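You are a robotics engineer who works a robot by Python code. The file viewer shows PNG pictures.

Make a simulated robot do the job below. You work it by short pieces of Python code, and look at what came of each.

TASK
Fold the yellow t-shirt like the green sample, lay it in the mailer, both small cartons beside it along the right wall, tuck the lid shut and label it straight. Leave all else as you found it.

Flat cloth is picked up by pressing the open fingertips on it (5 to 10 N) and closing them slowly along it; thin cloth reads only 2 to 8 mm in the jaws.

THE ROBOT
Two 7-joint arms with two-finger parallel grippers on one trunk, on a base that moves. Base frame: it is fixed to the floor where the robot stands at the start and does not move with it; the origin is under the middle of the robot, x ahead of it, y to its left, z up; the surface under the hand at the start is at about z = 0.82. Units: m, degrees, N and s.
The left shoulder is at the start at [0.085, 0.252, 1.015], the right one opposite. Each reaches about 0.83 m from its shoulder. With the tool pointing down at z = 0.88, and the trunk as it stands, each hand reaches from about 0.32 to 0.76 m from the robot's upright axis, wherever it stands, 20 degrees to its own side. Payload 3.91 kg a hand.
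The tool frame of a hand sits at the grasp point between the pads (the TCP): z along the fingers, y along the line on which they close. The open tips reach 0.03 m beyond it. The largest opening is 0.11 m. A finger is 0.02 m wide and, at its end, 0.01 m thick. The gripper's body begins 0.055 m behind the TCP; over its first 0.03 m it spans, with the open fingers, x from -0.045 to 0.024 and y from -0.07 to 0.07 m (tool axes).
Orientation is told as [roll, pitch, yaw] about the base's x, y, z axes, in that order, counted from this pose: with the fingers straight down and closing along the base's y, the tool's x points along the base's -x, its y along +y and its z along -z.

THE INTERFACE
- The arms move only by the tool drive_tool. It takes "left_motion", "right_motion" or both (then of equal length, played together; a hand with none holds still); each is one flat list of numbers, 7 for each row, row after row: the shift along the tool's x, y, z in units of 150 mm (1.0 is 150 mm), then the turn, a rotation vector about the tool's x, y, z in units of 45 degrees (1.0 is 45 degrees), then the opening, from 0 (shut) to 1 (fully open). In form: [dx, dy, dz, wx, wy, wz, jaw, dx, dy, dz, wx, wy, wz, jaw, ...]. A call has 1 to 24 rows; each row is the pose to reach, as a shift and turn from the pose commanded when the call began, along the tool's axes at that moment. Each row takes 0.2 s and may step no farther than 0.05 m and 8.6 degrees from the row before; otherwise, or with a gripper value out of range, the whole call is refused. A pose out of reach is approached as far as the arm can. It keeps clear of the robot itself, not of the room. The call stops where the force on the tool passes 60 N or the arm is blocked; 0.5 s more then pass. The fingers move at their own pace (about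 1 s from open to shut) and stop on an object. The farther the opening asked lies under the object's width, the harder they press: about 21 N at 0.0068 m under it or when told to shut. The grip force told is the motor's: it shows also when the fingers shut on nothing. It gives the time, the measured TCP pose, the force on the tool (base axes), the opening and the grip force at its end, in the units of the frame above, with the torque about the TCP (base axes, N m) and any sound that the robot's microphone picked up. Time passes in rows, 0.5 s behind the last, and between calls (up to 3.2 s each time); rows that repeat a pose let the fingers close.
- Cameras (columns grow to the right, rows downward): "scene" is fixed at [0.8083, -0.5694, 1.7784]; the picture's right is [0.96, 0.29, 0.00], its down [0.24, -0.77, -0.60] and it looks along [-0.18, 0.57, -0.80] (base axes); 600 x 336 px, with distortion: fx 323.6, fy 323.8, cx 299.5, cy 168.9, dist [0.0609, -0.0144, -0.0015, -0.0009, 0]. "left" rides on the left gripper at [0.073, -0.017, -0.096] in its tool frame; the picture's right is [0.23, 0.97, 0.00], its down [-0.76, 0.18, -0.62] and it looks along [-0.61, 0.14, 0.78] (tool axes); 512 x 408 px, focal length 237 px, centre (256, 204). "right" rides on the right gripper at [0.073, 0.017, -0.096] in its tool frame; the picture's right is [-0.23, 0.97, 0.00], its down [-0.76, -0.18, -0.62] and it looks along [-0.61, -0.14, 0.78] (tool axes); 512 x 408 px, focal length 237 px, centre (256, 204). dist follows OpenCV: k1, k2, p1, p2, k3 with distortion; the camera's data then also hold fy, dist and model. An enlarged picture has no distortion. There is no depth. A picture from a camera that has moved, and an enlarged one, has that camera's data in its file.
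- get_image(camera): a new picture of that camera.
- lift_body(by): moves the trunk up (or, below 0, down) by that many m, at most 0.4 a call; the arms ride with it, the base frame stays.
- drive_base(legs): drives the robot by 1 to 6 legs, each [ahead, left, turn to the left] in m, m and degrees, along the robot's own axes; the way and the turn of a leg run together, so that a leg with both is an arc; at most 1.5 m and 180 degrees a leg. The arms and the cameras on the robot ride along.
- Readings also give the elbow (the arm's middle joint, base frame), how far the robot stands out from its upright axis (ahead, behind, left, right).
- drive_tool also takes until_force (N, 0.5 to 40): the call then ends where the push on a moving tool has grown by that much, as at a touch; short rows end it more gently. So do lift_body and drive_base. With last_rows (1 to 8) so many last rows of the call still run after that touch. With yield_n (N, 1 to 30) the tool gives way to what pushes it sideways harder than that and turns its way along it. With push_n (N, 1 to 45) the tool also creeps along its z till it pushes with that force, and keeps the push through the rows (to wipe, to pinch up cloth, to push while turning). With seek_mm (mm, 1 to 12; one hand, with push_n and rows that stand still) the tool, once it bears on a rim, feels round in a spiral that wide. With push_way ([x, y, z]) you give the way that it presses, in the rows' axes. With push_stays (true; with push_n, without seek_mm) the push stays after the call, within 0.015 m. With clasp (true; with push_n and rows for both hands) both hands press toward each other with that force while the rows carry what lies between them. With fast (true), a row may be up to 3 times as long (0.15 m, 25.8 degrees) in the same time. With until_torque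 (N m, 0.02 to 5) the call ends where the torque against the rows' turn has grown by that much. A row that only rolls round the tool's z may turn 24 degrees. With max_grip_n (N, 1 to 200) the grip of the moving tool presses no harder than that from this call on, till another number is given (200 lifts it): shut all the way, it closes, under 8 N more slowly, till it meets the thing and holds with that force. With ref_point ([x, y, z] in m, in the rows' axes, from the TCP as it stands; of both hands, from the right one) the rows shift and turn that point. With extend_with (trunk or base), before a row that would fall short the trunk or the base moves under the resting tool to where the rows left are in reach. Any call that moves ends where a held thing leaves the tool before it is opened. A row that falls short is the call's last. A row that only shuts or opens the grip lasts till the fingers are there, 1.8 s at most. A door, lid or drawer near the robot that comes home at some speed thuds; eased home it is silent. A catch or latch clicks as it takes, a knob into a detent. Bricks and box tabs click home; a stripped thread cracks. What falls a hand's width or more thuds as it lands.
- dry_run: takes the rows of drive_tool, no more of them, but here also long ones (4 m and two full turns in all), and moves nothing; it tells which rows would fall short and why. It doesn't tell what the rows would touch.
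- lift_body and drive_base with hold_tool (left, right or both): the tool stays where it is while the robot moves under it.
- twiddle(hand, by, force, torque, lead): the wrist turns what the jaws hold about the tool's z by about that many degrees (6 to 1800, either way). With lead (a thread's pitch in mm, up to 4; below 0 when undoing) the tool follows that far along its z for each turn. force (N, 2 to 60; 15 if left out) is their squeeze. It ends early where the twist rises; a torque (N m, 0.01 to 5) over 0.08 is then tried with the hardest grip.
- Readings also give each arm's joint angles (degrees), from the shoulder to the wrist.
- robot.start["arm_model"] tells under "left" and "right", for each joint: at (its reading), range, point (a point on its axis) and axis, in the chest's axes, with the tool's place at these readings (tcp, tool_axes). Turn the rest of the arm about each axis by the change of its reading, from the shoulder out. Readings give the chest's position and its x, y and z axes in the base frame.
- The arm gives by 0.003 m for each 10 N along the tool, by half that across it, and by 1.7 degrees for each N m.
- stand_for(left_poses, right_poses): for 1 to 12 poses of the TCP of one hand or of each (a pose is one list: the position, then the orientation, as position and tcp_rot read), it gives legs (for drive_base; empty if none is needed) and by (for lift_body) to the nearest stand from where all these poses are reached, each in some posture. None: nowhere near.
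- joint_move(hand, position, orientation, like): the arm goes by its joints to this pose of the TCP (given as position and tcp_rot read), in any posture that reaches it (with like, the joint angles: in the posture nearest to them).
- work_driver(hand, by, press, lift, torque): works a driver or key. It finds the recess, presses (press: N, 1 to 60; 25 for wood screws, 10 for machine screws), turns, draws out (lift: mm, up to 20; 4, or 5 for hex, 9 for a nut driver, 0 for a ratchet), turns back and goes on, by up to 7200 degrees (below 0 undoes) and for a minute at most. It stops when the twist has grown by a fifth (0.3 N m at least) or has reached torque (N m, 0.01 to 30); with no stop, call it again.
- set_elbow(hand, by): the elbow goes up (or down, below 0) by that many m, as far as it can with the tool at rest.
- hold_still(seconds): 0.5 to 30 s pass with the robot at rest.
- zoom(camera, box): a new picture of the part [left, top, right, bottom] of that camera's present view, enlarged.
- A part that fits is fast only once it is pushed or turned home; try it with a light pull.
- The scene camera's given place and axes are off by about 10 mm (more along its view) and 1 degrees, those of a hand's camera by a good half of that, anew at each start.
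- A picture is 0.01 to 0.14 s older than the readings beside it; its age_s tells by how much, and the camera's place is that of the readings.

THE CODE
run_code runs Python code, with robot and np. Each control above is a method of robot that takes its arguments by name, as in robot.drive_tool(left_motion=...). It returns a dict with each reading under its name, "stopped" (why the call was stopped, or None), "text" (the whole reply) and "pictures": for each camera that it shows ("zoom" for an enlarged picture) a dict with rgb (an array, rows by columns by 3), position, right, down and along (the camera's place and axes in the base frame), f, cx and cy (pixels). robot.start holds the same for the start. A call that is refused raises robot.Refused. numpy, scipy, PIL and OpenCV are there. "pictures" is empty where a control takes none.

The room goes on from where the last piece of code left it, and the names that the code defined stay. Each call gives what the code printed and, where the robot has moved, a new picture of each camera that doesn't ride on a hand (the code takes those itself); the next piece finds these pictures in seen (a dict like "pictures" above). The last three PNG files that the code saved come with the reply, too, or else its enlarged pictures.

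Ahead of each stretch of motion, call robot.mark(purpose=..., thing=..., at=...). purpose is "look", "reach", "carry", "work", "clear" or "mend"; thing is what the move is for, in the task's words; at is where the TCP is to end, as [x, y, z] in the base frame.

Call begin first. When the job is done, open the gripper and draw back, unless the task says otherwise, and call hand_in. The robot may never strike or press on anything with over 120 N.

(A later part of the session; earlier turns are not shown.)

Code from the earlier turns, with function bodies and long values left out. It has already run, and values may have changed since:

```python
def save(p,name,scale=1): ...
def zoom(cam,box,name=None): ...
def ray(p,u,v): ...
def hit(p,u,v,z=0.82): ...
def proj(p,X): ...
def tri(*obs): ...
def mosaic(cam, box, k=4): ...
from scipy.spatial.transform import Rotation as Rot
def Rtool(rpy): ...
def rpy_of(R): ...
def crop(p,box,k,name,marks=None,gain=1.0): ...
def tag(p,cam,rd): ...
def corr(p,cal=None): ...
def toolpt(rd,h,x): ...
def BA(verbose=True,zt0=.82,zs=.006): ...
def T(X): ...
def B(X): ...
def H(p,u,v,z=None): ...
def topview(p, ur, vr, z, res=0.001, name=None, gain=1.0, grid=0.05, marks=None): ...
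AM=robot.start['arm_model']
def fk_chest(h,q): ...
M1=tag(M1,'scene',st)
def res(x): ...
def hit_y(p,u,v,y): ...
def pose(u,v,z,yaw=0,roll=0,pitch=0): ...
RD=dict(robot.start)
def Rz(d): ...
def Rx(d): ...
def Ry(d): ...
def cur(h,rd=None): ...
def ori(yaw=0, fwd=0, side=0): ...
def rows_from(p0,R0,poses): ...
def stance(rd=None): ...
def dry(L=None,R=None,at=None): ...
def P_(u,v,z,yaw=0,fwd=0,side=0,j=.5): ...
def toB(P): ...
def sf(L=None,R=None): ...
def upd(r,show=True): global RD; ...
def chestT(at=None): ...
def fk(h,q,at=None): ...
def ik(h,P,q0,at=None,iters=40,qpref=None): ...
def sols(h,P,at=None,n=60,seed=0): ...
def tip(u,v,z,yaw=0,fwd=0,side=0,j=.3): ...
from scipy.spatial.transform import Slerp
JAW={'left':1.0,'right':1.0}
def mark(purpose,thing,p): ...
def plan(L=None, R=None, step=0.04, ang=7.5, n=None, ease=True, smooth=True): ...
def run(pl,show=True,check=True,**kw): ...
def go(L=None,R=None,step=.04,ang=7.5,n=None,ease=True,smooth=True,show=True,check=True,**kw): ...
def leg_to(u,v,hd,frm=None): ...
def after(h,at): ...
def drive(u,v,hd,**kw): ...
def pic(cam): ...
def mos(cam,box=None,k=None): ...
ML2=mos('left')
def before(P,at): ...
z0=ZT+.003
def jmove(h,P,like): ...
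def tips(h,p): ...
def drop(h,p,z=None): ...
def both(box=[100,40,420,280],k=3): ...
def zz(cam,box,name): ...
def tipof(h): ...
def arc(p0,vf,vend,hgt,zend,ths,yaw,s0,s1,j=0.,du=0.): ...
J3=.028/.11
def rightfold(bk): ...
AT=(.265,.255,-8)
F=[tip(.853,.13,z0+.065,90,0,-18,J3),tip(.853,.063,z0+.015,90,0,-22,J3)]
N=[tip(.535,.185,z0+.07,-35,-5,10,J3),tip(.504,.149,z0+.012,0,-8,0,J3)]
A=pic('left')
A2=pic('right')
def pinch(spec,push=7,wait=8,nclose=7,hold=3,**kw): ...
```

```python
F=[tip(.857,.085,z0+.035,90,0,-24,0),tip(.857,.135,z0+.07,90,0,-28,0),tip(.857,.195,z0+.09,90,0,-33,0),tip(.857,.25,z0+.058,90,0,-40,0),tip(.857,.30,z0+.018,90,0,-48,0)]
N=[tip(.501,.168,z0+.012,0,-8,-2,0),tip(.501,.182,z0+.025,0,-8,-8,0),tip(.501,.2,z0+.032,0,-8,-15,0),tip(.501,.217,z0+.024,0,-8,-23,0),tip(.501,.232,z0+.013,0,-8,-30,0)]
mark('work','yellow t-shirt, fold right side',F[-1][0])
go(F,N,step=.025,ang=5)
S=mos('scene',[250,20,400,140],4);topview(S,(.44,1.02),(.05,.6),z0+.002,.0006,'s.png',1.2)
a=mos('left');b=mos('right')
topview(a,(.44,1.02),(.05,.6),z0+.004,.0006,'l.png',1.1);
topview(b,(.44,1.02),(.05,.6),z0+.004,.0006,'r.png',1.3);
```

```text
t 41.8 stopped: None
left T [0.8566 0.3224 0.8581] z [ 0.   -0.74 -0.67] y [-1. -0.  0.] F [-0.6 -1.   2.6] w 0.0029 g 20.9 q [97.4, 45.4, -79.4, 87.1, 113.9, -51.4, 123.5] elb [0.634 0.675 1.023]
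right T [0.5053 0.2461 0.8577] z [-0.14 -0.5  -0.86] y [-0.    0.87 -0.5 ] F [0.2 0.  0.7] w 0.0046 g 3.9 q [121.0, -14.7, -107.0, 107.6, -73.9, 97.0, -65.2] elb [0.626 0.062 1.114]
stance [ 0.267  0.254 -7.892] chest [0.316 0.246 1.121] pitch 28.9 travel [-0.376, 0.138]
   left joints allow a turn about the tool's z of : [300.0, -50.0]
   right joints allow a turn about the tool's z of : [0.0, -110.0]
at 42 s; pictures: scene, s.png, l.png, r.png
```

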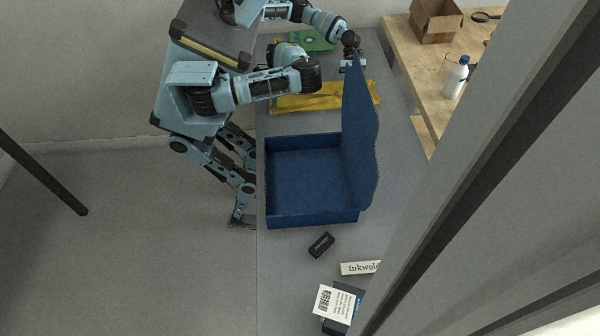

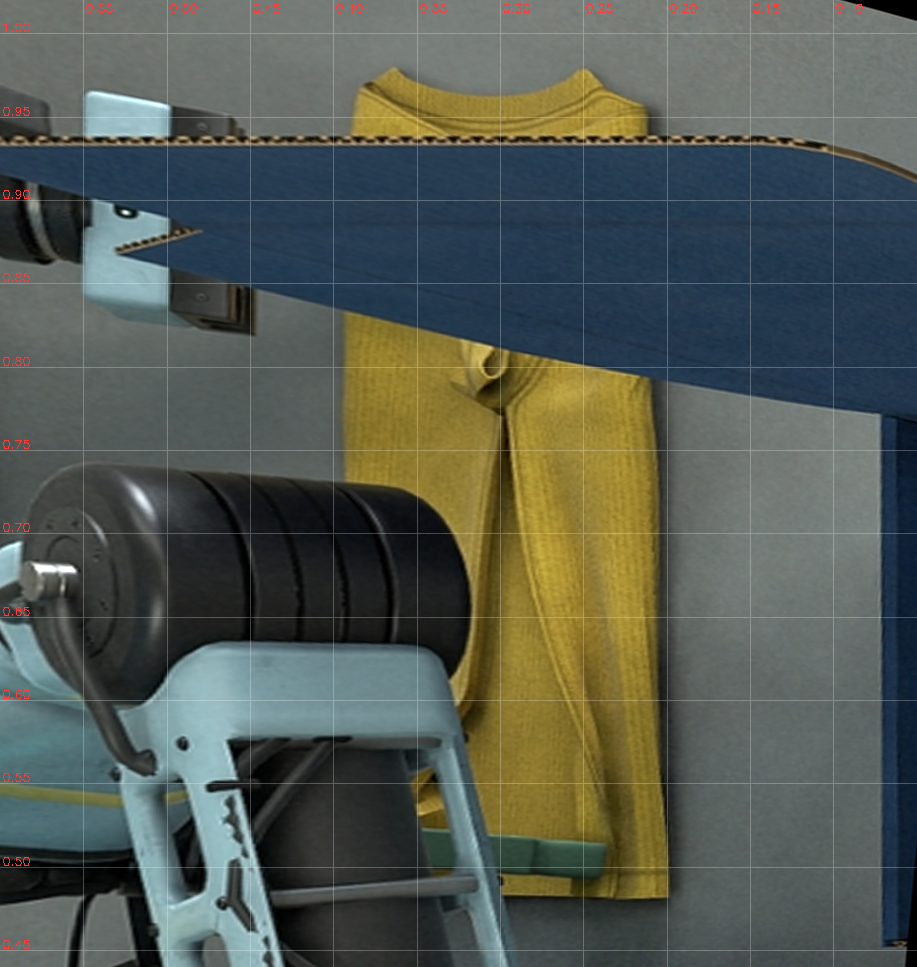

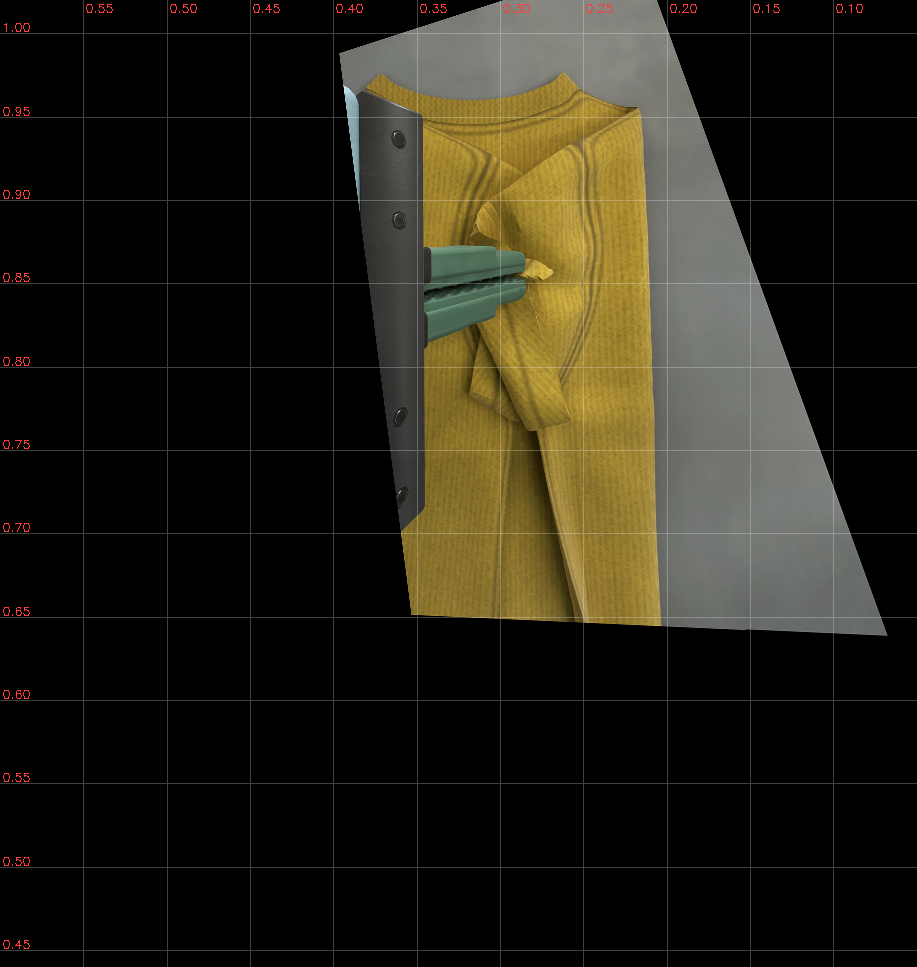

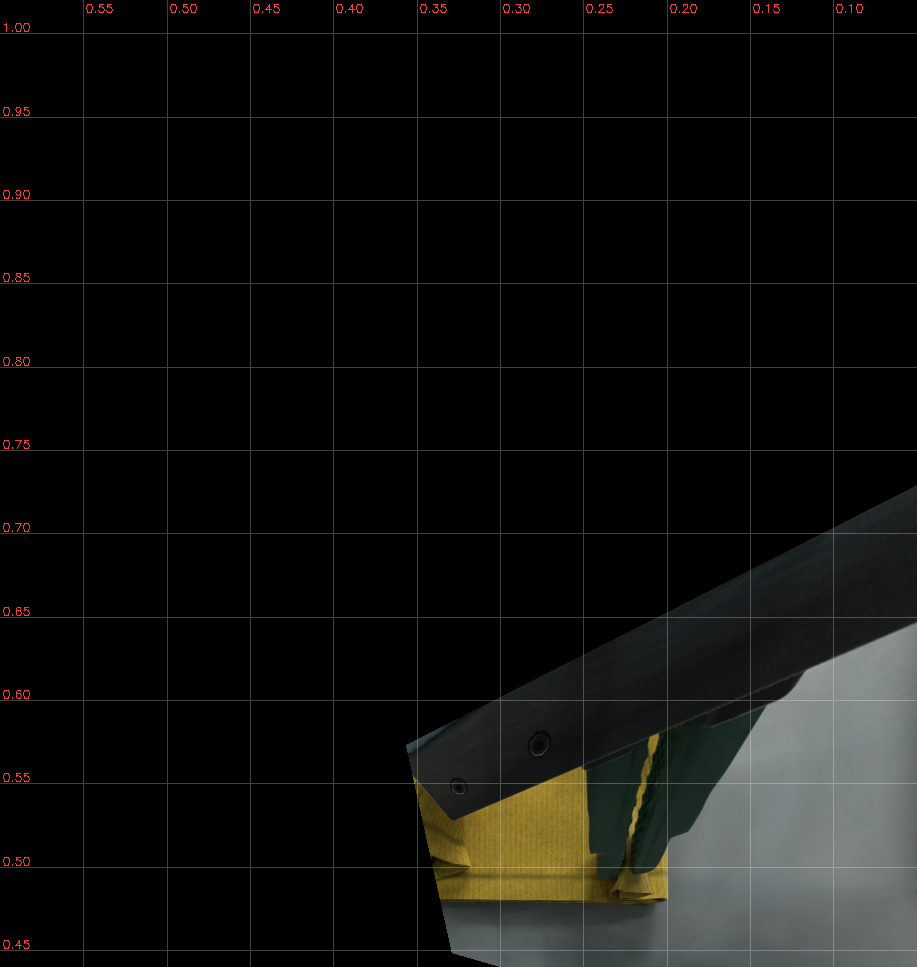

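```python
F=[tip(.857,.302,z0+.02,90,0,-48,.18),tip(.857,.315,z0+.028,90,0,-47,.3),tip(.86,.34,z0+.06,85,0,-35,.33),tip(.87,.36,z0+.11,70,0,-12,.33)]
N=[tip(.501,.24,z0+.014,0,-8,-30,.16),tip(.501,.262,z0+.016,0,-8,-29,.22),tip(.505,.275,z0+.045,0,-8,-20,.3),tip(.55,.255,z0+.11,0,-4,-4,.33)]
mark('clear','yellow t-shirt',F[-1][0])
go(F,N,step=.025,ang=7)
S=mos('scene',[250,20,400,140],4);topview(S,(.44,1.02),(.05,.6),z0+.002,.0006,'s.png',1.2)
a=mos('left');b=mos('right')
topview(a,(.44,1.02),(.05,.6),z0+.004,.0006,'l.png',1.1);
topview(b,(.44,1.02),(.05,.6),z0+.004,.0006,'r.png',1.3);
```

```text
t 44.8 stopped: None
left T [0.8698 0.3657 0.9591] z [-0.   -0.2  -0.98] y [-0.94  0.34 -0.07] F [ 0.1 -0.  -0.6] w 0.0368 g 0.1 q [121.8, 38.5, -88.8, 85.4, 98.8, -83.8, 124.7] elb [0.67  0.637 1.127]
right T [0.5521 0.2579 0.9606] z [-0.08 -0.07 -0.99] y [ 0.    1.   -0.07] F [0.  0.  0.1] w 0.0357 g 0.0 q [122.9, 1.6, -86.2, 116.9, -79.2, 94.1, -71.9] elb [ 0.631 -0.03   1.138]
stance [ 0.267  0.254 -7.892] chest [0.316 0.247 1.122] pitch 28.8 travel [-0.376, 0.138]
   left joints allow a turn about the tool's z of : [290.0, -50.0]
   right joints allow a turn about the tool's z of : [260.0, -100.0]
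at 45 s; pictures: scene, s.png, l.png, r.png
```

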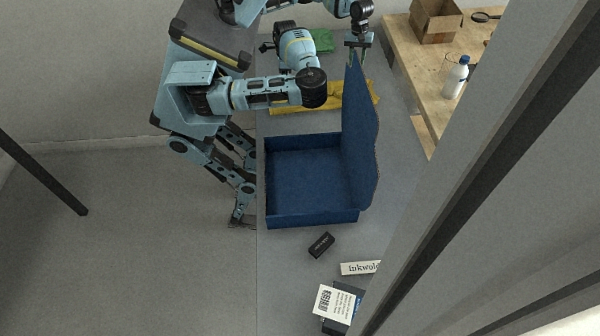

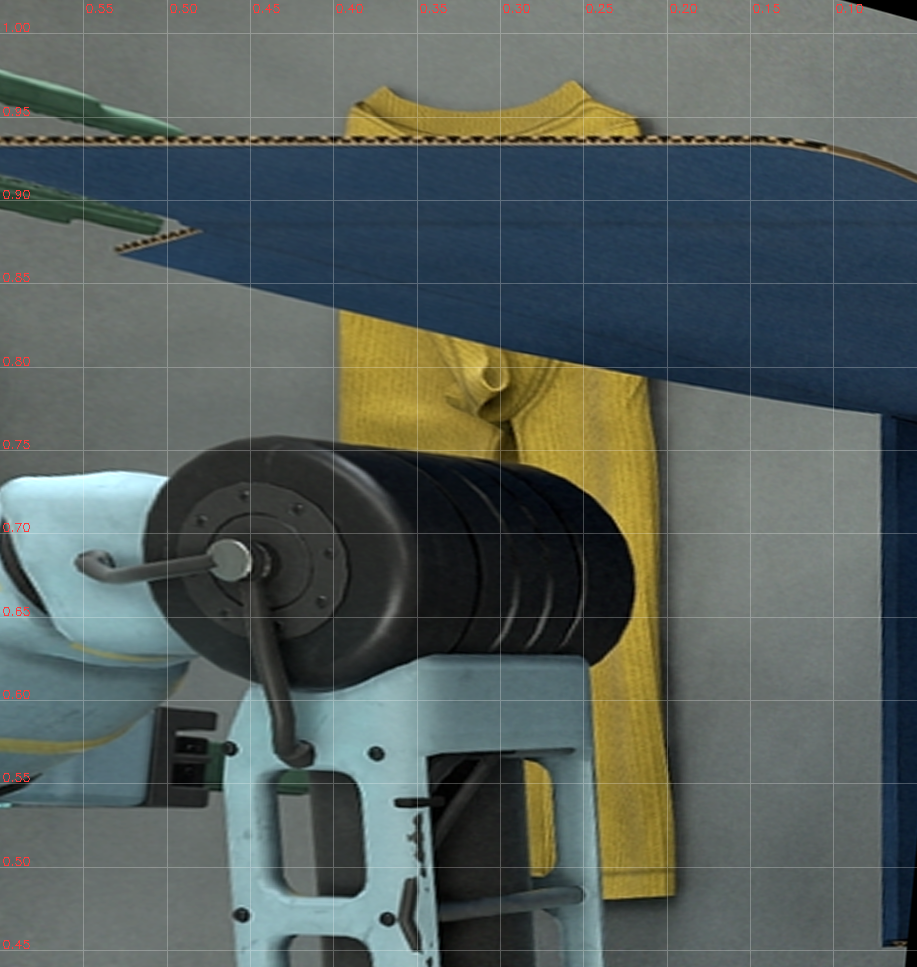

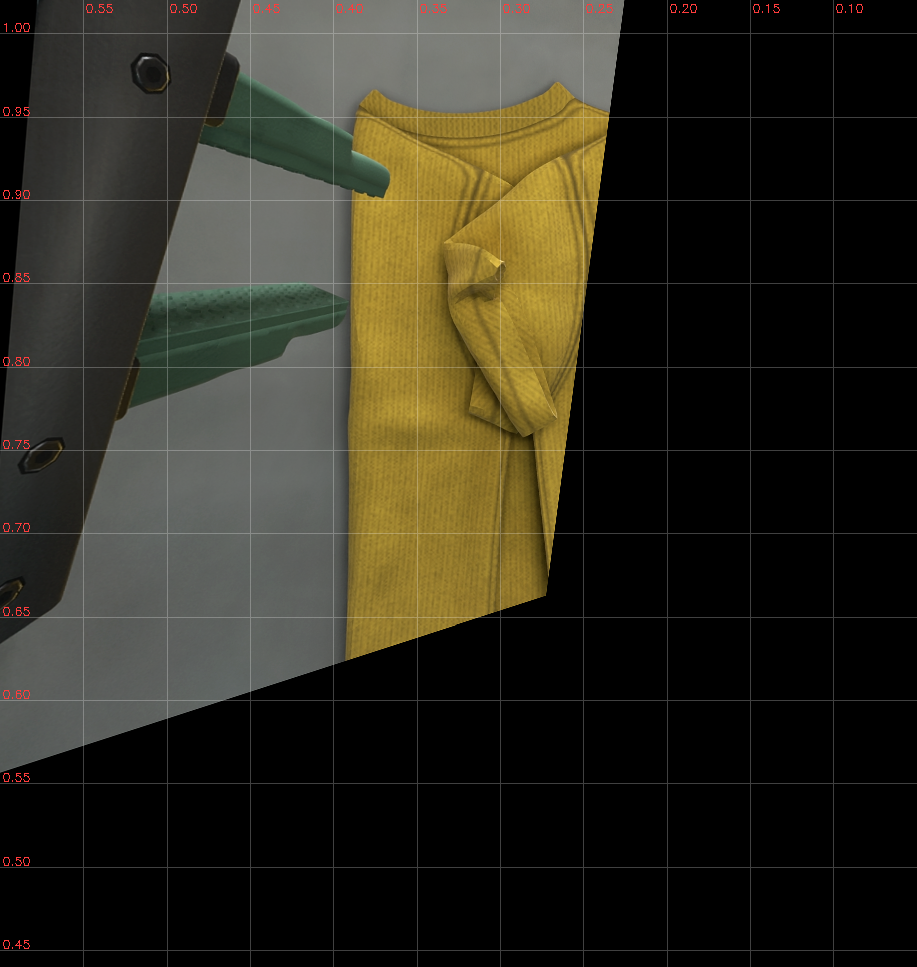

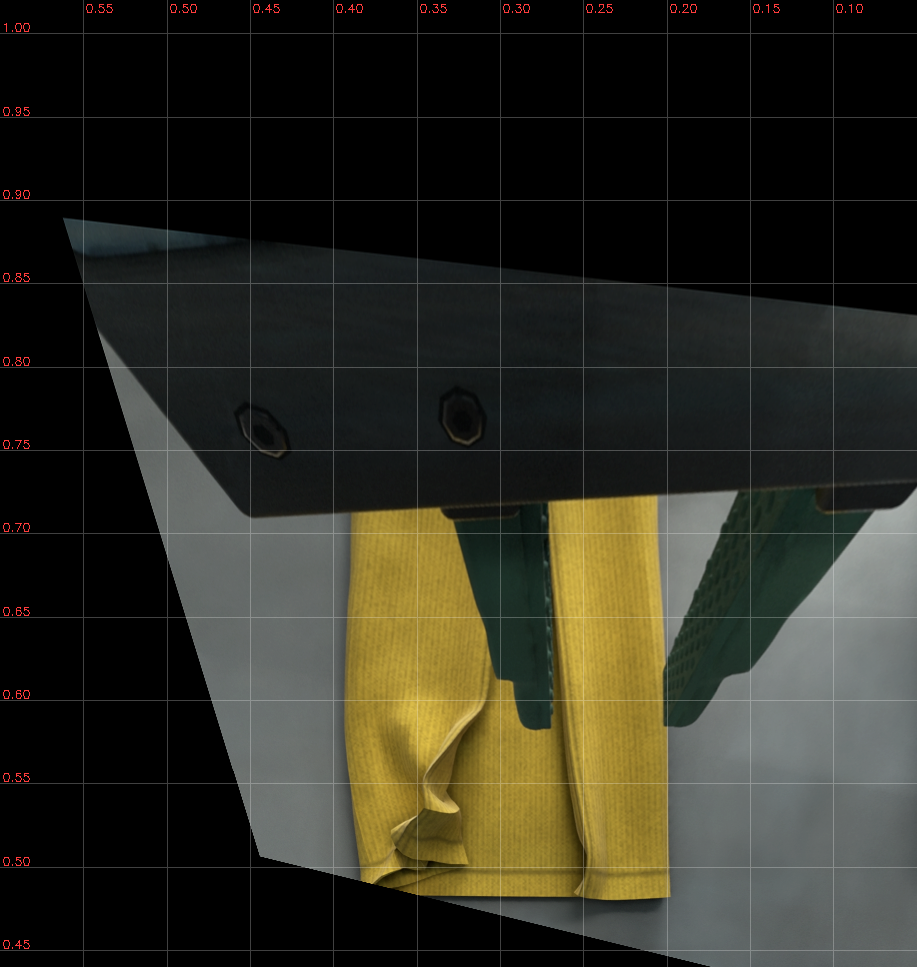

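```python
save(a,'l.png');save(b,'r.png')
z=zz('scene',[262,72,352,122],'s.png')
```

```text
at 45 s; pictures: l.png, r.png, s.png
```

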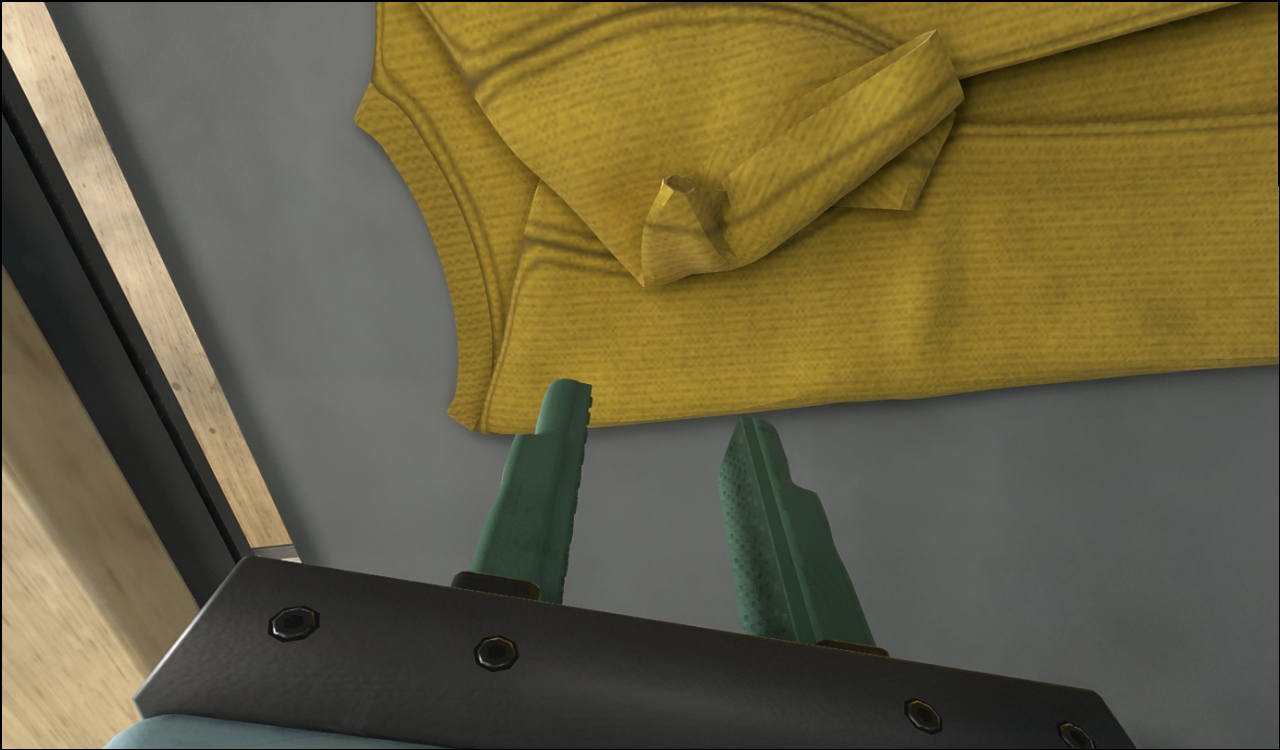

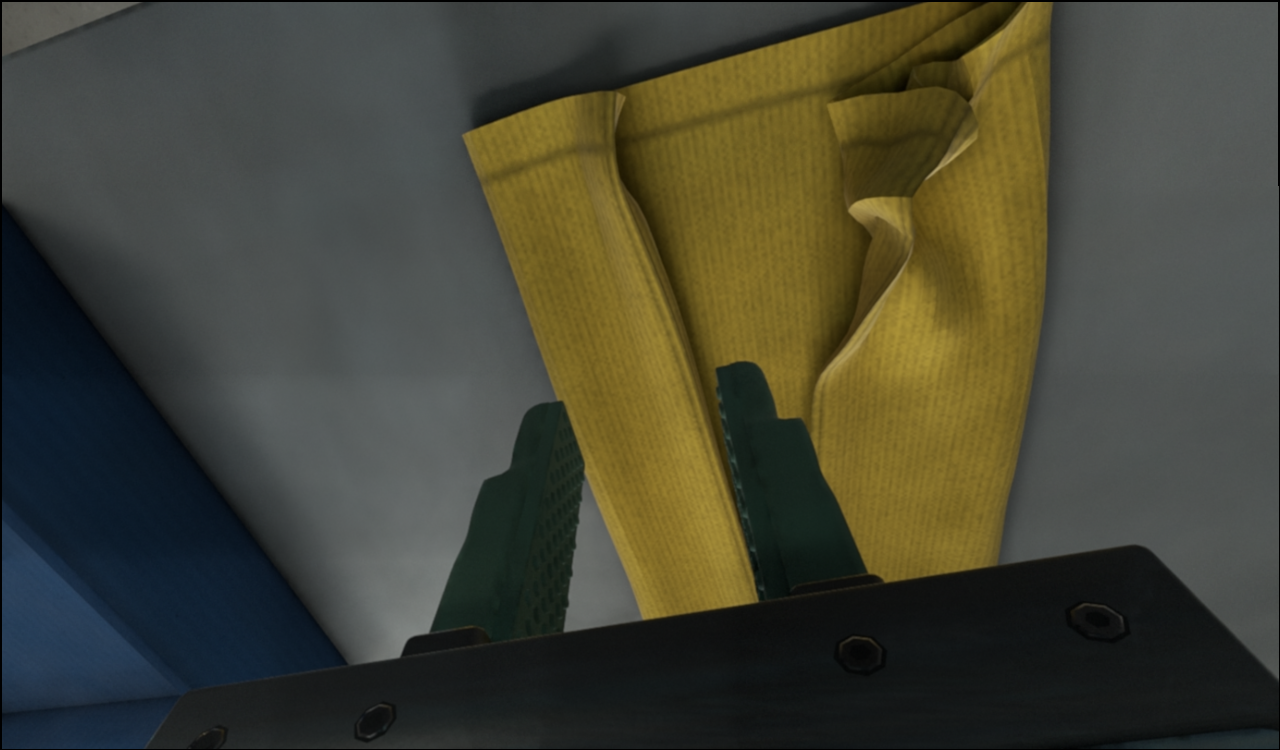

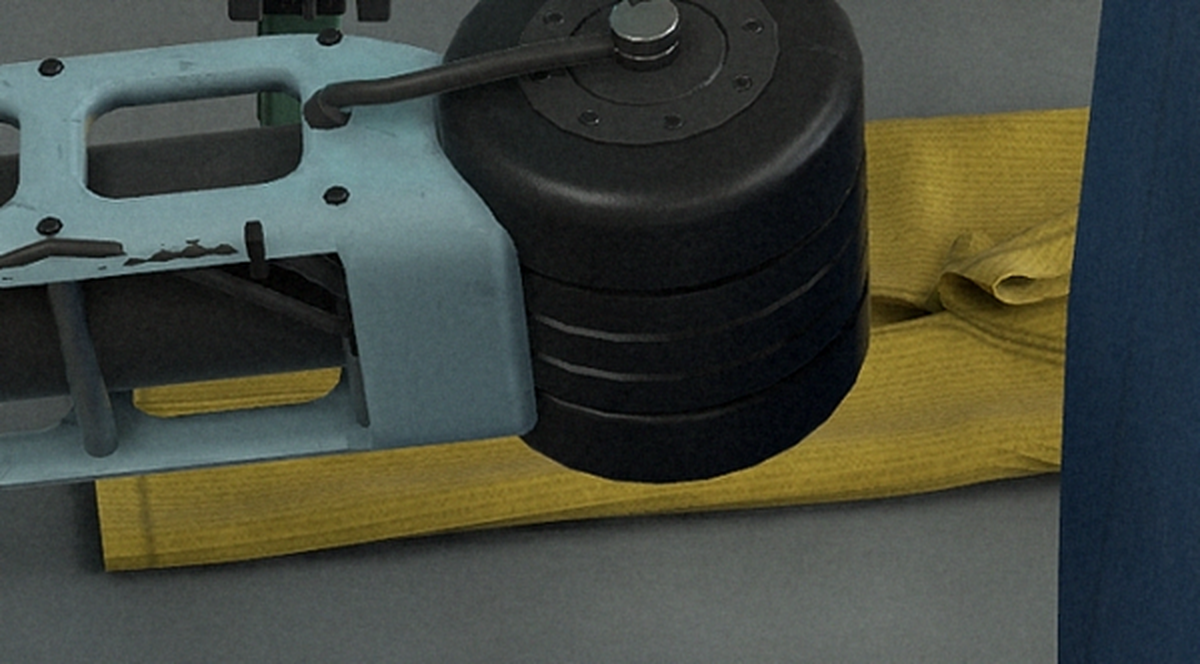

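```python
def lidpts():
    pts=[]
    for z in np.linspace(.91,1.153,14):
        for v in np.linspace(-.396,.058,24): pts.append([.753,v,z])
    for z in np.linspace(1.16,1.26,6):
        for v in np.linspace(-.32,-.016,16): pts.append([.753,v,z])
    return np.array(pts)
LID=lidpts()
def segd(a,b,X):
    t=np.clip((X-a)@(b-a)/((b-a)@(b-a)),0,1);return np.linalg.norm(X-(a+t[:,None]*(b-a)),axis=1).min()
def clear(h,poses,q,at=None,X=None,verbose=False):
    X=LID if X is None else X
    worst=9;ev=-9;emax=0;ez=9;mg=999;rng=np.array(AM[h]['range'])
    for P in poses:
        q,e,pts=ik(h,P,q,at);emax=max(emax,e)
        cam=P[0]+P[1]@np.array([.085,-.017 if h=='left' else .017,-.1])
        d=min(segd(pts[1],pts[3],X)-.065,segd(pts[3],pts[5],X)-.075,segd(pts[5],P[0]-.06*P[1][:,2],X)-.06,np.linalg.norm(X-cam,axis=1).min()-.025)
        worst=min(worst,d);ev=max(ev,pts[3][1]);ez=min(ez,pts[3][2]);mg=min(mg,np.minimum(q-rng[:,0],rng[:,1]-q).min())
        if verbose: print('     ',P[0].round(3),q.round(0),pts[3].round(2),round(d,3),round(e,3))
    return q,dict(lid=round(worst,3),elbow_v=round(ev,3),elbow_z=round(ez,3),err=round(emax,3),margin=round(mg))
def dense(ws,n=4):
    out=[ws[0]]
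    for a,b in zip(ws[:-1],ws[1:]):
        sl=Slerp([0,1],Rot.from_matrix([a[1],b[1]]))
        for s in np.linspace(0,1,n+1)[1:]: out.append((a[0]+(b[0]-a[0])*s,sl(s).as_matrix(),a[2]+(b[2]-a[2])*s))
    return out
def moved(h,at):
    u,v,hd=stance();D=Rz(at[2]-hd);p,R=cur(h);return (D@(p-[u,v,0])+[at[0],at[1],0],D@R,JAW[h])
J35=.033/.11
for at in[(.29,.40,-10),(.29,.38,-8),(.28,.36,-4),(.28,.34,0),(.30,.38,-12)]:
  for lL,lR in[(-27,-12),(-30,-18)]:
    Lw=[tip(.90,.42,z0+.10,-10,0,-18,J35),tip(.92,.38,z0+.06,-85,0,lL,J35),tip(.925,.372,z0,-90,0,lL,J35),tip(.80,.372,z0+.12,-90,10,lL,0)]
    Rw=[tip(.72,.31,z0+.11,-50,0,-6,J35),tip(.88,.25,z0+.07,-88,0,lR,J35),tip(.925,.238,z0,-90,0,lR,J35),tip(.80,.238,z0+.12,-90,10,lR,0)]
    print(at,lL,lR,dry(Lw,Rw,at)['text'][:250])
    print('   L',clear('left',dense([moved('left',at)]+Lw),RD['left_joint angles'],at)[1])
    print('   R',clear('right',dense([moved('right',at)]+Rw),RD['right_joint angles'],at)[1])
```

```text
(0.29, 0.4, -10) -27 -12 every row is in reach
   L {'lid': np.float64(0.296), 'elbow_v': np.float64(0.772), 'elbow_z': np.float64(1.039), 'err': np.float64(0.0), 'margin': 30}
   R {'lid': np.float64(0.011), 'elbow_v': np.float64(0.163), 'elbow_z': np.float64(1.081), 'err': np.float64(0.0), 'margin': 14}
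(0.29, 0.4, -10) -30 -18 every row is in reach
   L {'lid': np.float64(0.3), 'elbow_v': np.float64(0.781), 'elbow_z': np.float64(1.033), 'err': np.float64(0.0), 'margin': 29}
   R {'lid': np.float64(0.022), 'elbow_v': np.float64(0.198), 'elbow_z': np.float64(1.076), 'err': np.float64(0.0), 'margin': 8}
(0.29, 0.38, -8) -27 -12 every row is in reach
   L {'lid': np.float64(0.296), 'elbow_v': np.float64(0.769), 'elbow_z': np.float64(1.038), 'err': np.float64(0.0), 'margin': 30}
   R {'lid': np.float64(0.0), 'elbow_v': np.float64(0.144), 'elbow_z': np.float64(1.082), 'err': np.float64(0.0), 'margin': 16}
(0.29, 0.38, -8) -30 -18 every row is in reach
   L {'lid': np.float64(0.3), 'elbow_v': np.float64(0.777), 'elbow_z': np.float64(1.032), 'err': np.float64(0.0), 'margin': 29}
   R {'lid': np.float64(0.011), 'elbow_v': np.float64(0.176), 'elbow_z': np.float64(1.079), 'err': np.float64(0.0), 'margin': 10}
(0.28, 0.36, -4) -27 -12 every row is in reach
   L {'lid': np.float64(0.296), 'elbow_v': np.float64(0.77), 'elbow_z': np.float64(1.037), 'err': np.float64(0.0), 'margin': 31}
   R {'lid': np.float64(-0.009), 'elbow_v': np.float64(0.13), 'elbow_z': np.float64(1.084), 'err': np.float64(0.0), 'margin': 19}
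(0.28, 0.36, -4) -30 -18 every row is in reach
   L {'lid': np.float64(0.3), 'elbow_v': np.float64(0.77), 'elbow_z': np.float64(1.031), 'err': np.float64(0.0), 'margin': 31}
   R {'lid': np.float64(0.002), 'elbow_v': np.float64(0.161), 'elbow_z': np.float64(1.08), 'err': np.float64(0.0), 'margin': 14}
(0.28, 0.34, 0) -27 -12 every row is in reach
   L {'lid': np.float64(0.296), 'elbow_v': np.float64(0.775), 'elbow_z': np.float64(1.038), 'err': np.float64(0.0), 'margin': 31}
   R {'lid': np.float64(-0.026), 'elbow_v': np.float64(0.108), 'elbow_z': np.float64(1.087), 'err': np.float64(0.0), 'margin': 20}
(0.28, 0.34, 0) -30 -18 every row is in reach
   L {'lid': np.float64(0.3), 'elbow_v': np.float64(0.775), 'elbow_z': np.float64(1.032), 'err': np.float64(0.0), 'margin': 31}
   R {'lid': np.float64(-0.017), 'elbow_v': np.float64(0.13), 'elbow_z': np.float64(1.086), 'err': np.float64(0.0), 'margin': 17}
(0.3, 0.38, -12) -27 -12 every row is in reach
   L {'lid': np.float64(0.296), 'elbow_v': np.float64(0.773), 'elbow_z': np.float64(1.04), 'err': np.float64(0.0), 'margin': 24}
   R {'lid': np.float64(0.007), 'elbow_v': np.float64(0.168), 'elbow_z': np.float64(1.079), 'err': np.float64(0.0), 'margin': 8}
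(0.3, 0.38, -12) -30 -18 right hand would fall short: row 3 (row 3: the arm would meet the robot's body; short by 0.021 m and 1.0 degrees; another posture of the arm reaches the last pose; with extend_with the robot looks for a place from which the rows are in reach)
   L {'lid': np.float64(0.3), 'elbow_v': np.float64(0.782), 'elbow_z': np.float64(1.035), 'err': np.float64(0.0), 'margin': 23}
   R {'lid': np.float64(0.015), 'elbow_v': np.float64(0.194), 'elbow_z': np.float64(1.069), 'err': np.float64(0.003), 'margin': 3}
at 45 s; pictures: scene
```

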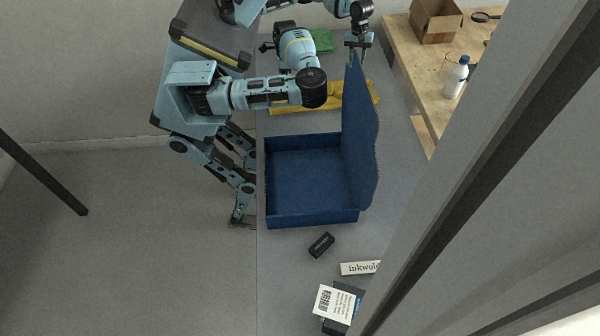

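```python
print('skirting floor line',H(ML2,812,125,0),H(ML2,848,5,0),'top at 0.07',H(ML2,836,107,.07),H(ML2,872,5,.07), 'scene', H(M1,200,452,0),H(M1,600,428,0),H(M1,200,425,.07),H(M1,600,400,.07))
def shift(ws,du): return [(p+[du,0,0],R,j) for p,R,j in ws]
for at in[(.28,.38,-8),(.28,.36,-5),(.275,.345,-3),(.285,.37,-10)]:
  for lL,lR in[(-24,-11)]:
    Lw=[tip(.91,.45,z0+.10,0,0,-12,J35),tip(.925,.40,z0+.06,-85,0,lL,J35),tip(.925,.372,z0,-90,0,lL,J35),tip(.80,.372,z0+.12,-90,-25,lL,0)]
    Rw=[tip(.75,.35,z0+.11,-50,0,-12,J35),tip(.90,.27,z0+.06,-88,0,lR,J35),tip(.925,.238,z0,-90,0,lR,J35),tip(.80,.238,z0+.12,-90,-25,lR,0)]
    print(at,lL,lR,dry(Lw,Rw,at)['text'][:250])
    qL,c=clear('left',dense([moved('left',at)]+Lw),RD['left_joint angles'],at);print('   L',c)
    qR,c=clear('right',dense([moved('right',at)]+Rw),RD['right_joint angles'],at);print('   R',c)
    at2=(at[0]-.16,at[1],at[2])
    L2=shift(Lw[-1:],-.16)+[tip(.58,.372,z0+.07,-90,0,-12,0),tip(.525,.372,z0+.025,-90,25,-8,0)]
    R2=shift(Rw[-1:],-.16)+[tip(.58,.238,z0+.07,-90,0,2,0),tip(.525,.238,z0+.025,-90,25,6,0)]
    print('   ',dry(Lw[1:]+shift(L2,.16),Rw[1:]+shift(R2,.16),at)['text'][:250])
    print('   L2',clear('left',dense(L2),qL,at2)[1]);print('   R2',clear('right',dense(R2),qR,at2)[1])
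```

```text
skirting floor line [0.4123 0.8288 0.    ] [0.2406 0.829  0.    ] top at 0.07 [0.3771 0.843  0.07  ] [0.24  0.849 0.07 ] scene [-0.8333  0.8257  0.    ] [0.1361 0.812  0.    ] [-0.8048  0.8482  0.07  ] [0.1476 0.8393 0.07  ]
(0.28, 0.38, -8) -24 -11 every row is in reach
   L {'lid': np.float64(0.297), 'elbow_v': np.float64(0.763), 'elbow_z': np.float64(1.045), 'err': np.float64(0.0), 'margin': 23}
   R {'lid': np.float64(0.022), 'elbow_v': np.float64(0.167), 'elbow_z': np.float64(1.079), 'err': np.float64(0.0), 'margin': 5}
    every row is in reach
   L2 {'lid': np.float64(0.295), 'elbow_v': np.float64(0.725), 'elbow_z': np.float64(1.082), 'err': np.float64(0.0), 'margin': 11}
   R2 {'lid': np.float64(0.114), 'elbow_v': np.float64(0.098), 'elbow_z': np.float64(1.149), 'err': np.float64(0.0), 'margin': 5}
(0.28, 0.36, -5) -24 -11 every row is in reach
   L {'lid': np.float64(0.297), 'elbow_v': np.float64(0.763), 'elbow_z': np.float64(1.044), 'err': np.float64(0.0), 'margin': 21}
   R {'lid': np.float64(0.005), 'elbow_v': np.float64(0.135), 'elbow_z': np.float64(1.084), 'err': np.float64(0.0), 'margin': 6}
    every row is in reach
   L2 {'lid': np.float64(0.295), 'elbow_v': np.float64(0.722), 'elbow_z': np.float64(1.082), 'err': np.float64(0.0), 'margin': 11}
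   R2 {'lid': np.float64(0.106), 'elbow_v': np.float64(0.081), 'elbow_z': np.float64(1.153), 'err': np.float64(0.0), 'margin': 6}
(0.275, 0.345, -3) -24 -11 every row is in reach
   L {'lid': np.float64(0.297), 'elbow_v': np.float64(0.762), 'elbow_z': np.float64(1.044), 'err': np.float64(0.0), 'margin': 19}
   R {'lid': np.float64(-0.001), 'elbow_v': np.float64(0.13), 'elbow_z': np.float64(1.084), 'err': np.float64(0.0), 'margin': 6}
    every row is in reach
   L2 {'lid': np.float64(0.295), 'elbow_v': np.float64(0.72), 'elbow_z': np.float64(1.08), 'err': np.float64(0.0), 'margin': 11}
   R2 {'lid': np.float64(0.104), 'elbow_v': np.float64(0.075), 'elbow_z': np.float64(1.155), 'err': np.float64(0.0), 'margin': 6}
(0.285, 0.37, -10) -24 -11 right hand would fall short: row 3 (row 3: the arm would meet the robot's body; short by 0.023 m and 1.0 degrees; another posture of the arm reaches the last pose; with extend_with the robot looks for a place from which the rows are in reach)
   L {'lid': np.float64(0.297), 'elbow_v': np.float64(0.739), 'elbow_z': np.float64(1.045), 'err': np.float64(0.0), 'margin': 24}
   R {'lid': np.float64(0.025), 'elbow_v': np.float64(0.201), 'elbow_z': np.float64(1.073), 'err': np.float64(0.013), 'margin': 2}
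    right hand would fall short: row 2 (row 2: the arm would meet the robot's body; short by 0.021 m and 1.0 degrees; another posture of the arm reaches the last pose; with extend_with the robot looks for a place from which the rows are in reach)
   L2 {'lid': np.float64(0.295), 'elbow_v': np.float64(0.727), 'elbow_z': np.float64(1.083), 'err': np.float64(0.0), 'margin': 7}
   R2 {'lid': np.float64(0.114), 'elbow_v': np.float64(0.101), 'elbow_z': np.float64(1.138), 'err': np.float64(0.0), 'margin': 3}
at 45 s; pictures: scene
```

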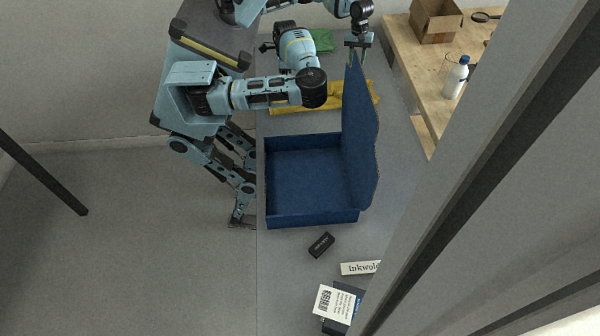

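```python
at=(.28,.365,-6);lL,lR=-24,-11
Lw=[tip(.92,.47,z0+.11,0,0,-5,J35),tip(.925,.40,z0+.06,-85,0,lL,J35),tip(.922,.372,z0,-90,0,lL,J35),tip(.80,.372,z0+.12,-90,-25,lL,0)]
Rw=[tip(.75,.35,z0+.11,-50,0,-12,J35),tip(.90,.27,z0+.06,-88,0,lR,J35),tip(.918,.238,z0,-90,0,lR,J35),tip(.80,.238,z0+.12,-90,-25,lR,0)]
clear('left',dense([moved('left',at)]+Lw,3),RD['left_joint angles'],at,verbose=True)
print()
clear('right',dense([moved('right',at)]+Rw,3),RD['right_joint angles'],at,verbose=True)
```

```text
[0.879 0.496 0.959] [122.  39. -89.  85.  99. -84. 125.] [0.67 0.76 1.13] 0.367 0.0
      [0.893 0.489 0.96 ] [122.  34. -89.  80.  98. -87.  99.] [0.68 0.74 1.13] 0.361 0.0
      [0.906 0.481 0.96 ] [122.  31. -89.  74.  97. -89.  74.] [0.69 0.72 1.13] 0.37 0.0
      [0.92  0.473 0.961] [122.  27. -89.  69.  95. -90.  49.] [0.69 0.7  1.13] 0.387 0.0
      [0.922 0.452 0.944] [119.  28. -87.  73.  94. -82.  22.] [0.69 0.71 1.11] 0.378 0.0
      [0.923 0.432 0.926] [115.  28. -84.  72.  95. -77.  -7.] [0.69 0.71 1.09] 0.367 0.0
      [0.925 0.412 0.909] [111.  26. -81.  68.  98. -75. -40.] [0.69 0.69 1.07] 0.356 0.0
      [0.924 0.403 0.889] [109.  25. -82.  67.  97. -73. -42.] [0.69 0.69 1.06] 0.347 0.0
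      [0.923 0.394 0.869] [108.  23. -82.  65.  96. -71. -44.] [0.69 0.68 1.06] 0.338 0.0
      [0.922 0.384 0.849] [106.  22. -83.  64.  95. -69. -46.] [0.69 0.67 1.05] 0.329 0.0
      [0.886 0.384 0.888] [109.  23. -81.  69. 102. -78. -43.] [0.7  0.68 1.06] 0.317 0.0
      [0.849 0.383 0.927] [111.  24. -79.  73. 108. -86. -40.] [0.7  0.69 1.07] 0.307 0.0
      [0.813 0.383 0.966] [112.  25. -77.  76. 116. -93. -36.] [0.7  0.69 1.08] 0.297 0.0

      [0.565 0.378 0.961] [123.   2. -86. 117. -79.  94. -72.] [0.65 0.09 1.14] 0.031 0.0
      [0.627 0.371 0.961] [125.   3. -89. 108. -81.  96. -65.] [0.65 0.08 1.15] 0.029 0.0
      [0.688 0.364 0.961] [126.   3. -91.  97. -82.  97. -59.] [0.65 0.09 1.15] 0.031 0.0
      [0.75  0.356 0.961] [127.  -0. -94.  83. -84.  99. -53.] [0.65 0.1  1.16] 0.036 0.0
      [0.8   0.329 0.944] [125.   1. -96.  74. -86.  97. -51.] [0.65 0.1  1.15] 0.032 0.0
      [0.85  0.303 0.927] [124.  -0. -98.  62. -88.  95. -49.] [0.65 0.1  1.14] 0.03 0.0
      [0.9   0.276 0.911] [121.  -4. -99.  45. -90.  92. -49.] [0.65 0.13 1.12] 0.04 0.0
      [0.906 0.265 0.891] [ 119.   -4. -100.   43.  -91.   91.  -51.] [0.65 0.13 1.11] 0.037 0.0
      [0.912 0.254 0.871] [ 117.   -4. -101.   40.  -92.   89.  -52.] [0.65 0.13 1.1 ] 0.036 0.0
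      [0.918 0.244 0.851] [ 115.   -5. -101.   36.  -92.   87.  -54.] [0.65 0.13 1.08] 0.037 0.0
      [0.883 0.244 0.89 ] [118.  -1. -99.  44. -87.  97. -50.] [0.65 0.11 1.11] 0.022 0.0
      [0.848 0.243 0.929] [121.   1. -96.  49. -81. 106. -46.] [0.65 0.09 1.12] 0.013 0.0
      [0.813 0.243 0.968] [ 128.    3. -105.   54.  -64.  109.  -43.] [0.65 0.09 1.16] 0.011 0.0
at 45 s; pictures: none, as the robot has not moved
```

```python
AT=(.28,.365,-6)
La=before(tip(.925,.455,z0+.10,-10,0,-6,J35),AT);Ra=before(tip(.64,.37,z0+.11,-45,0,-10,J35),AT)
print(clear('right',dense([cur('right')+(0,),Ra]),RD['right_joint angles'])[1])
mark('reach','yellow t-shirt, shoulders',La[0])
go([La],[Ra],ang=8.2,show=False)
mark('reach','yellow t-shirt, shoulders',after('left',AT))
drive(*AT)
Lw=[tip(.93,.43,z0+.09,-55,0,-17,J35),tip(.928,.39,z0+.05,-88,0,lL,J35),tip(.925,.376,z0+.02,-90,0,lL,J35)]
Rw=[tip(.80,.325,z0+.095,-70,0,-12,J35),tip(.90,.265,z0+.055,-88,0,lR,J35),tip(.92,.241,z0+.02,-90,0,lR,J35)]
print(clear('left',dense([cur('left')+(0,)]+Lw),RD['left_joint angles'])[1],clear('right',dense([cur('right')+(0,)]+Rw),RD['right_joint angles'])[1])
print(dry(Lw,Rw)['text'])
```

```text
{'lid': np.float64(0.048), 'elbow_v': np.float64(-0.023), 'elbow_z': np.float64(1.138), 'err': np.float64(0.0), 'margin': 19}
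t 49.2 stopped: None
left T [0.9249 0.4552 0.9513] z [ 0.   -0.1  -0.99] y [ 0.17  0.98 -0.1 ] F [ 0.1 -0.5 -0.1] w 0.0336 g 0.1 q [121.1, 24.9, -89.0, 67.1, 95.0, -87.9, 38.6] elb [0.698 0.686 1.125]
right T [0.6409 0.3734 0.9614] z [ 0.   -0.17 -0.99] y [ 0.7   0.7  -0.12] F [ 0.1 -0.   0.2] w 0.0328 g 0.0 q [128.6, 0.3, -92.2, 104.1, -79.9, 95.3, -38.1] elb [0.65  0.099 1.168]
stance [ 0.279  0.361 -6.092] chest [0.329 0.357 1.122] pitch 28.8 travel [-0.377, 0.138]
{'lid': np.float64(0.334), 'elbow_v': np.float64(0.695), 'elbow_z': np.float64(1.055), 'err': np.float64(0.0), 'margin': 27} {'lid': np.float64(0.031), 'elbow_v': np.float64(0.134), 'elbow_z': np.float64(1.097), 'err': np.float64(0.0), 'margin': 17}
every row is in reach
at 49 s; pictures: scene
```

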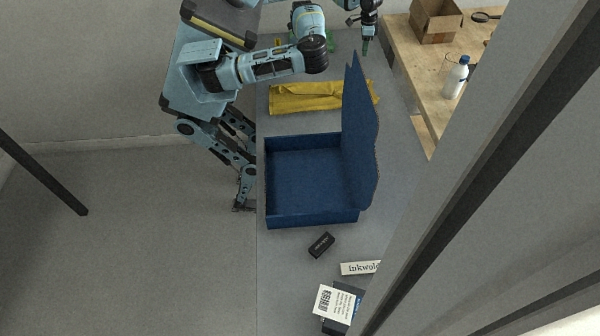

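```python
mark('reach','yellow t-shirt, shoulders',Lw[-1][0])
go(Lw,Rw)
A=mos('left');A2=mos('right')
def foot(h,z):
    R=cur(h)[1];p=cur(h)[0];w=RD[h+'_width']/2;out=[]
    for sy in(-1,1):
        for sx in(-1,1):
            X=p+R@np.array([sx*.008,sy*w,.03]);out.append(X+R[:,2]*(z-X[2])/R[2,2])
    return out
topview(A,(.8,1.02),(.17,.45),z0+.006,.0003,'l.png',1.1,.02,foot('left',z0+.003));
topview(A2,(.8,1.02),(.17,.45),z0+.006,.0003,'r.png',1.1,.02,foot('right',z0+.003));
```

```text
t 52.2 stopped: None
left T [0.9241 0.3893 0.8682] z [ 0.   -0.41 -0.91] y [1. 0. 0.] F [ 0.1 -0.1 -0.2] w 0.0336 g 0.0 q [107.2, 22.6, -81.6, 64.8, 95.5, -71.4, -45.3] elb [0.695 0.674 1.054]
right T [0.9201 0.2479 0.8707] z [ 0.   -0.19 -0.98] y [1. 0. 0.] F [-0.1  0.1  0.3] w 0.0328 g 0.1 q [116.9, -6.1, -101.7, 35.2, -91.0, 88.2, -54.4] elb [0.652 0.136 1.096]
stance [ 0.279  0.361 -6.092] chest [0.329 0.358 1.123] pitch 28.8 travel [-0.377, 0.138]
   left joints allow a turn about the tool's z of : [120.0, -220.0]
   right joints allow a turn about the tool's z of : [220.0, -110.0]
at 52 s; pictures: scene, l.png, r.png
```

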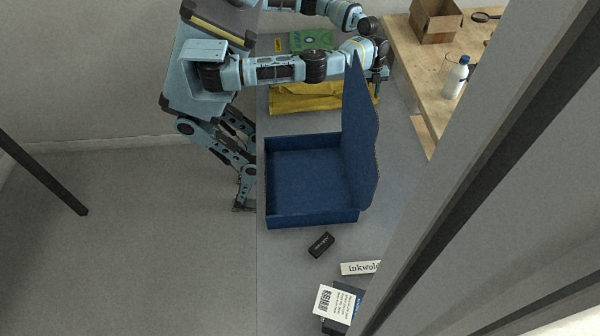

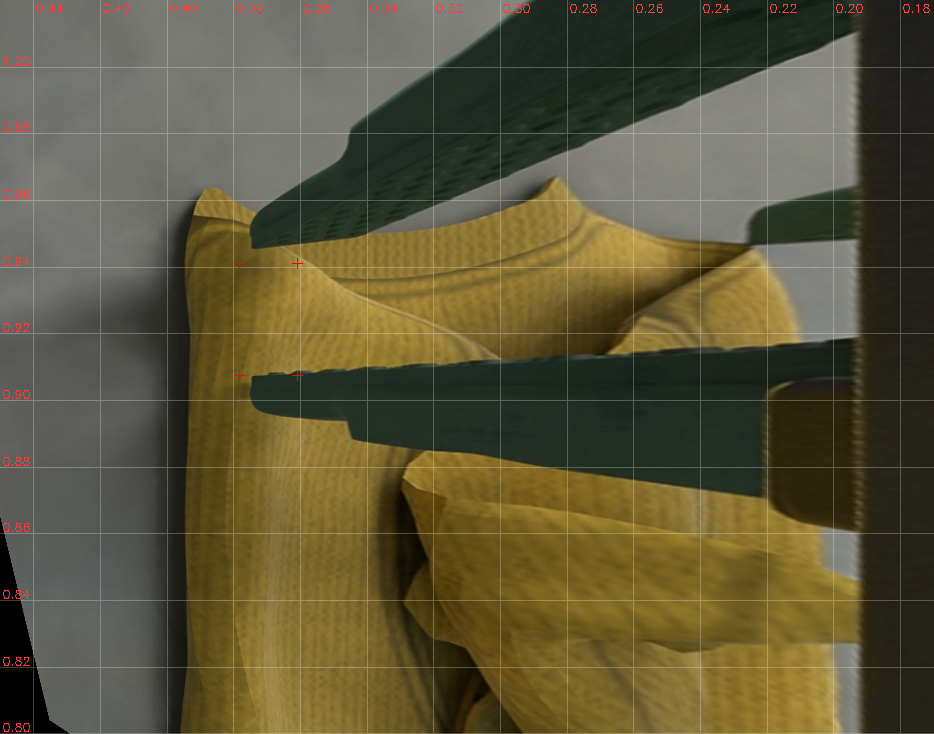

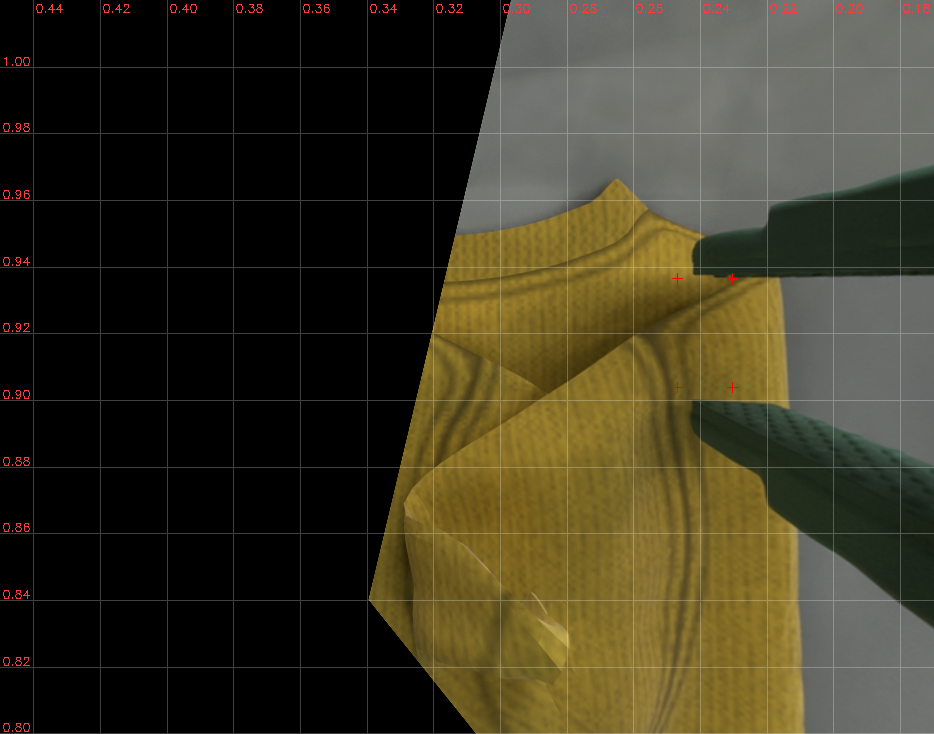

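```python
def pinch2(spec,push=7,wait=8,nclose=6,hold=3,jend=.075,**kw):
    pl={}
    for h,(P,s) in spec.items():
        p,R,j=P;s=np.array(s,float);p0,R0=cur(h)
        first=[((p+p0)/2,Slerp([0,1],Rot.from_matrix([R0,R]))(.5).as_matrix(),j)]
        pl[h]=first+[(p,R,j)]*(wait-1)+[(p+s*(i+1)/nclose,R,j+(jend-j)*(i+1)/nclose) for i in range(nclose)]+[(p+s,R,0.)]*hold
    return run(pl,push_n=push,**kw)
hL=tipof('left')[2];hR=tipof('right')[2]
mark('work','yellow t-shirt, pinch both shoulders',[.91,.382,.852])
r=pinch2({'left':(tip(.927,.378,hL,-90,0,lL,J35),[-.012,0,0]),'right':(tip(.919,.235,hR,-90,-3,lR,J35),[-.012,0,0])},push=8,wait=9,nclose=6,hold=4)
zz('left',[150,70,390,260],'l.png');zz('right',[150,70,390,260],'r.png');print(tipof('left'),tipof('right'))
```

```text
t 60.9 stopped: None
left T [0.9164 0.3814 0.8534] z [ 0.01 -0.41 -0.91] y [1.   0.   0.01] F [ 1.9 -0.1  8.9] w 0.0081 g 3.7 q [105.2, 22.5, -81.4, 66.3, 93.7, -69.5, -44.0] elb [0.693 0.674 1.043]
right T [0.9074 0.2368 0.8517] z [-0.06 -0.19 -0.98] y [ 1.   -0.01 -0.05] F [ 0.3 -0.3  7.2] w 0.0055 g 15.7 q [115.0, -4.3, -101.6, 36.6, -90.2, 89.3, -54.5] elb [0.652 0.125 1.086]
stance [ 0.279  0.361 -6.092] chest [0.328 0.358 1.123] pitch 28.7 travel [-0.377, 0.138]
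   left_mean force : [1.9, 0.91, 9.04]
   right_mean force : [0.29, -0.15, 8.35]
   left joints allow a turn about the tool's z of : [120.0, -220.0]
   right joints allow a turn about the tool's z of : [220.0, -110.0]
[0.9167 0.369  0.8261] [0.9057 0.2311 0.8223]
at 61 s; pictures: scene, l.png, r.png
```

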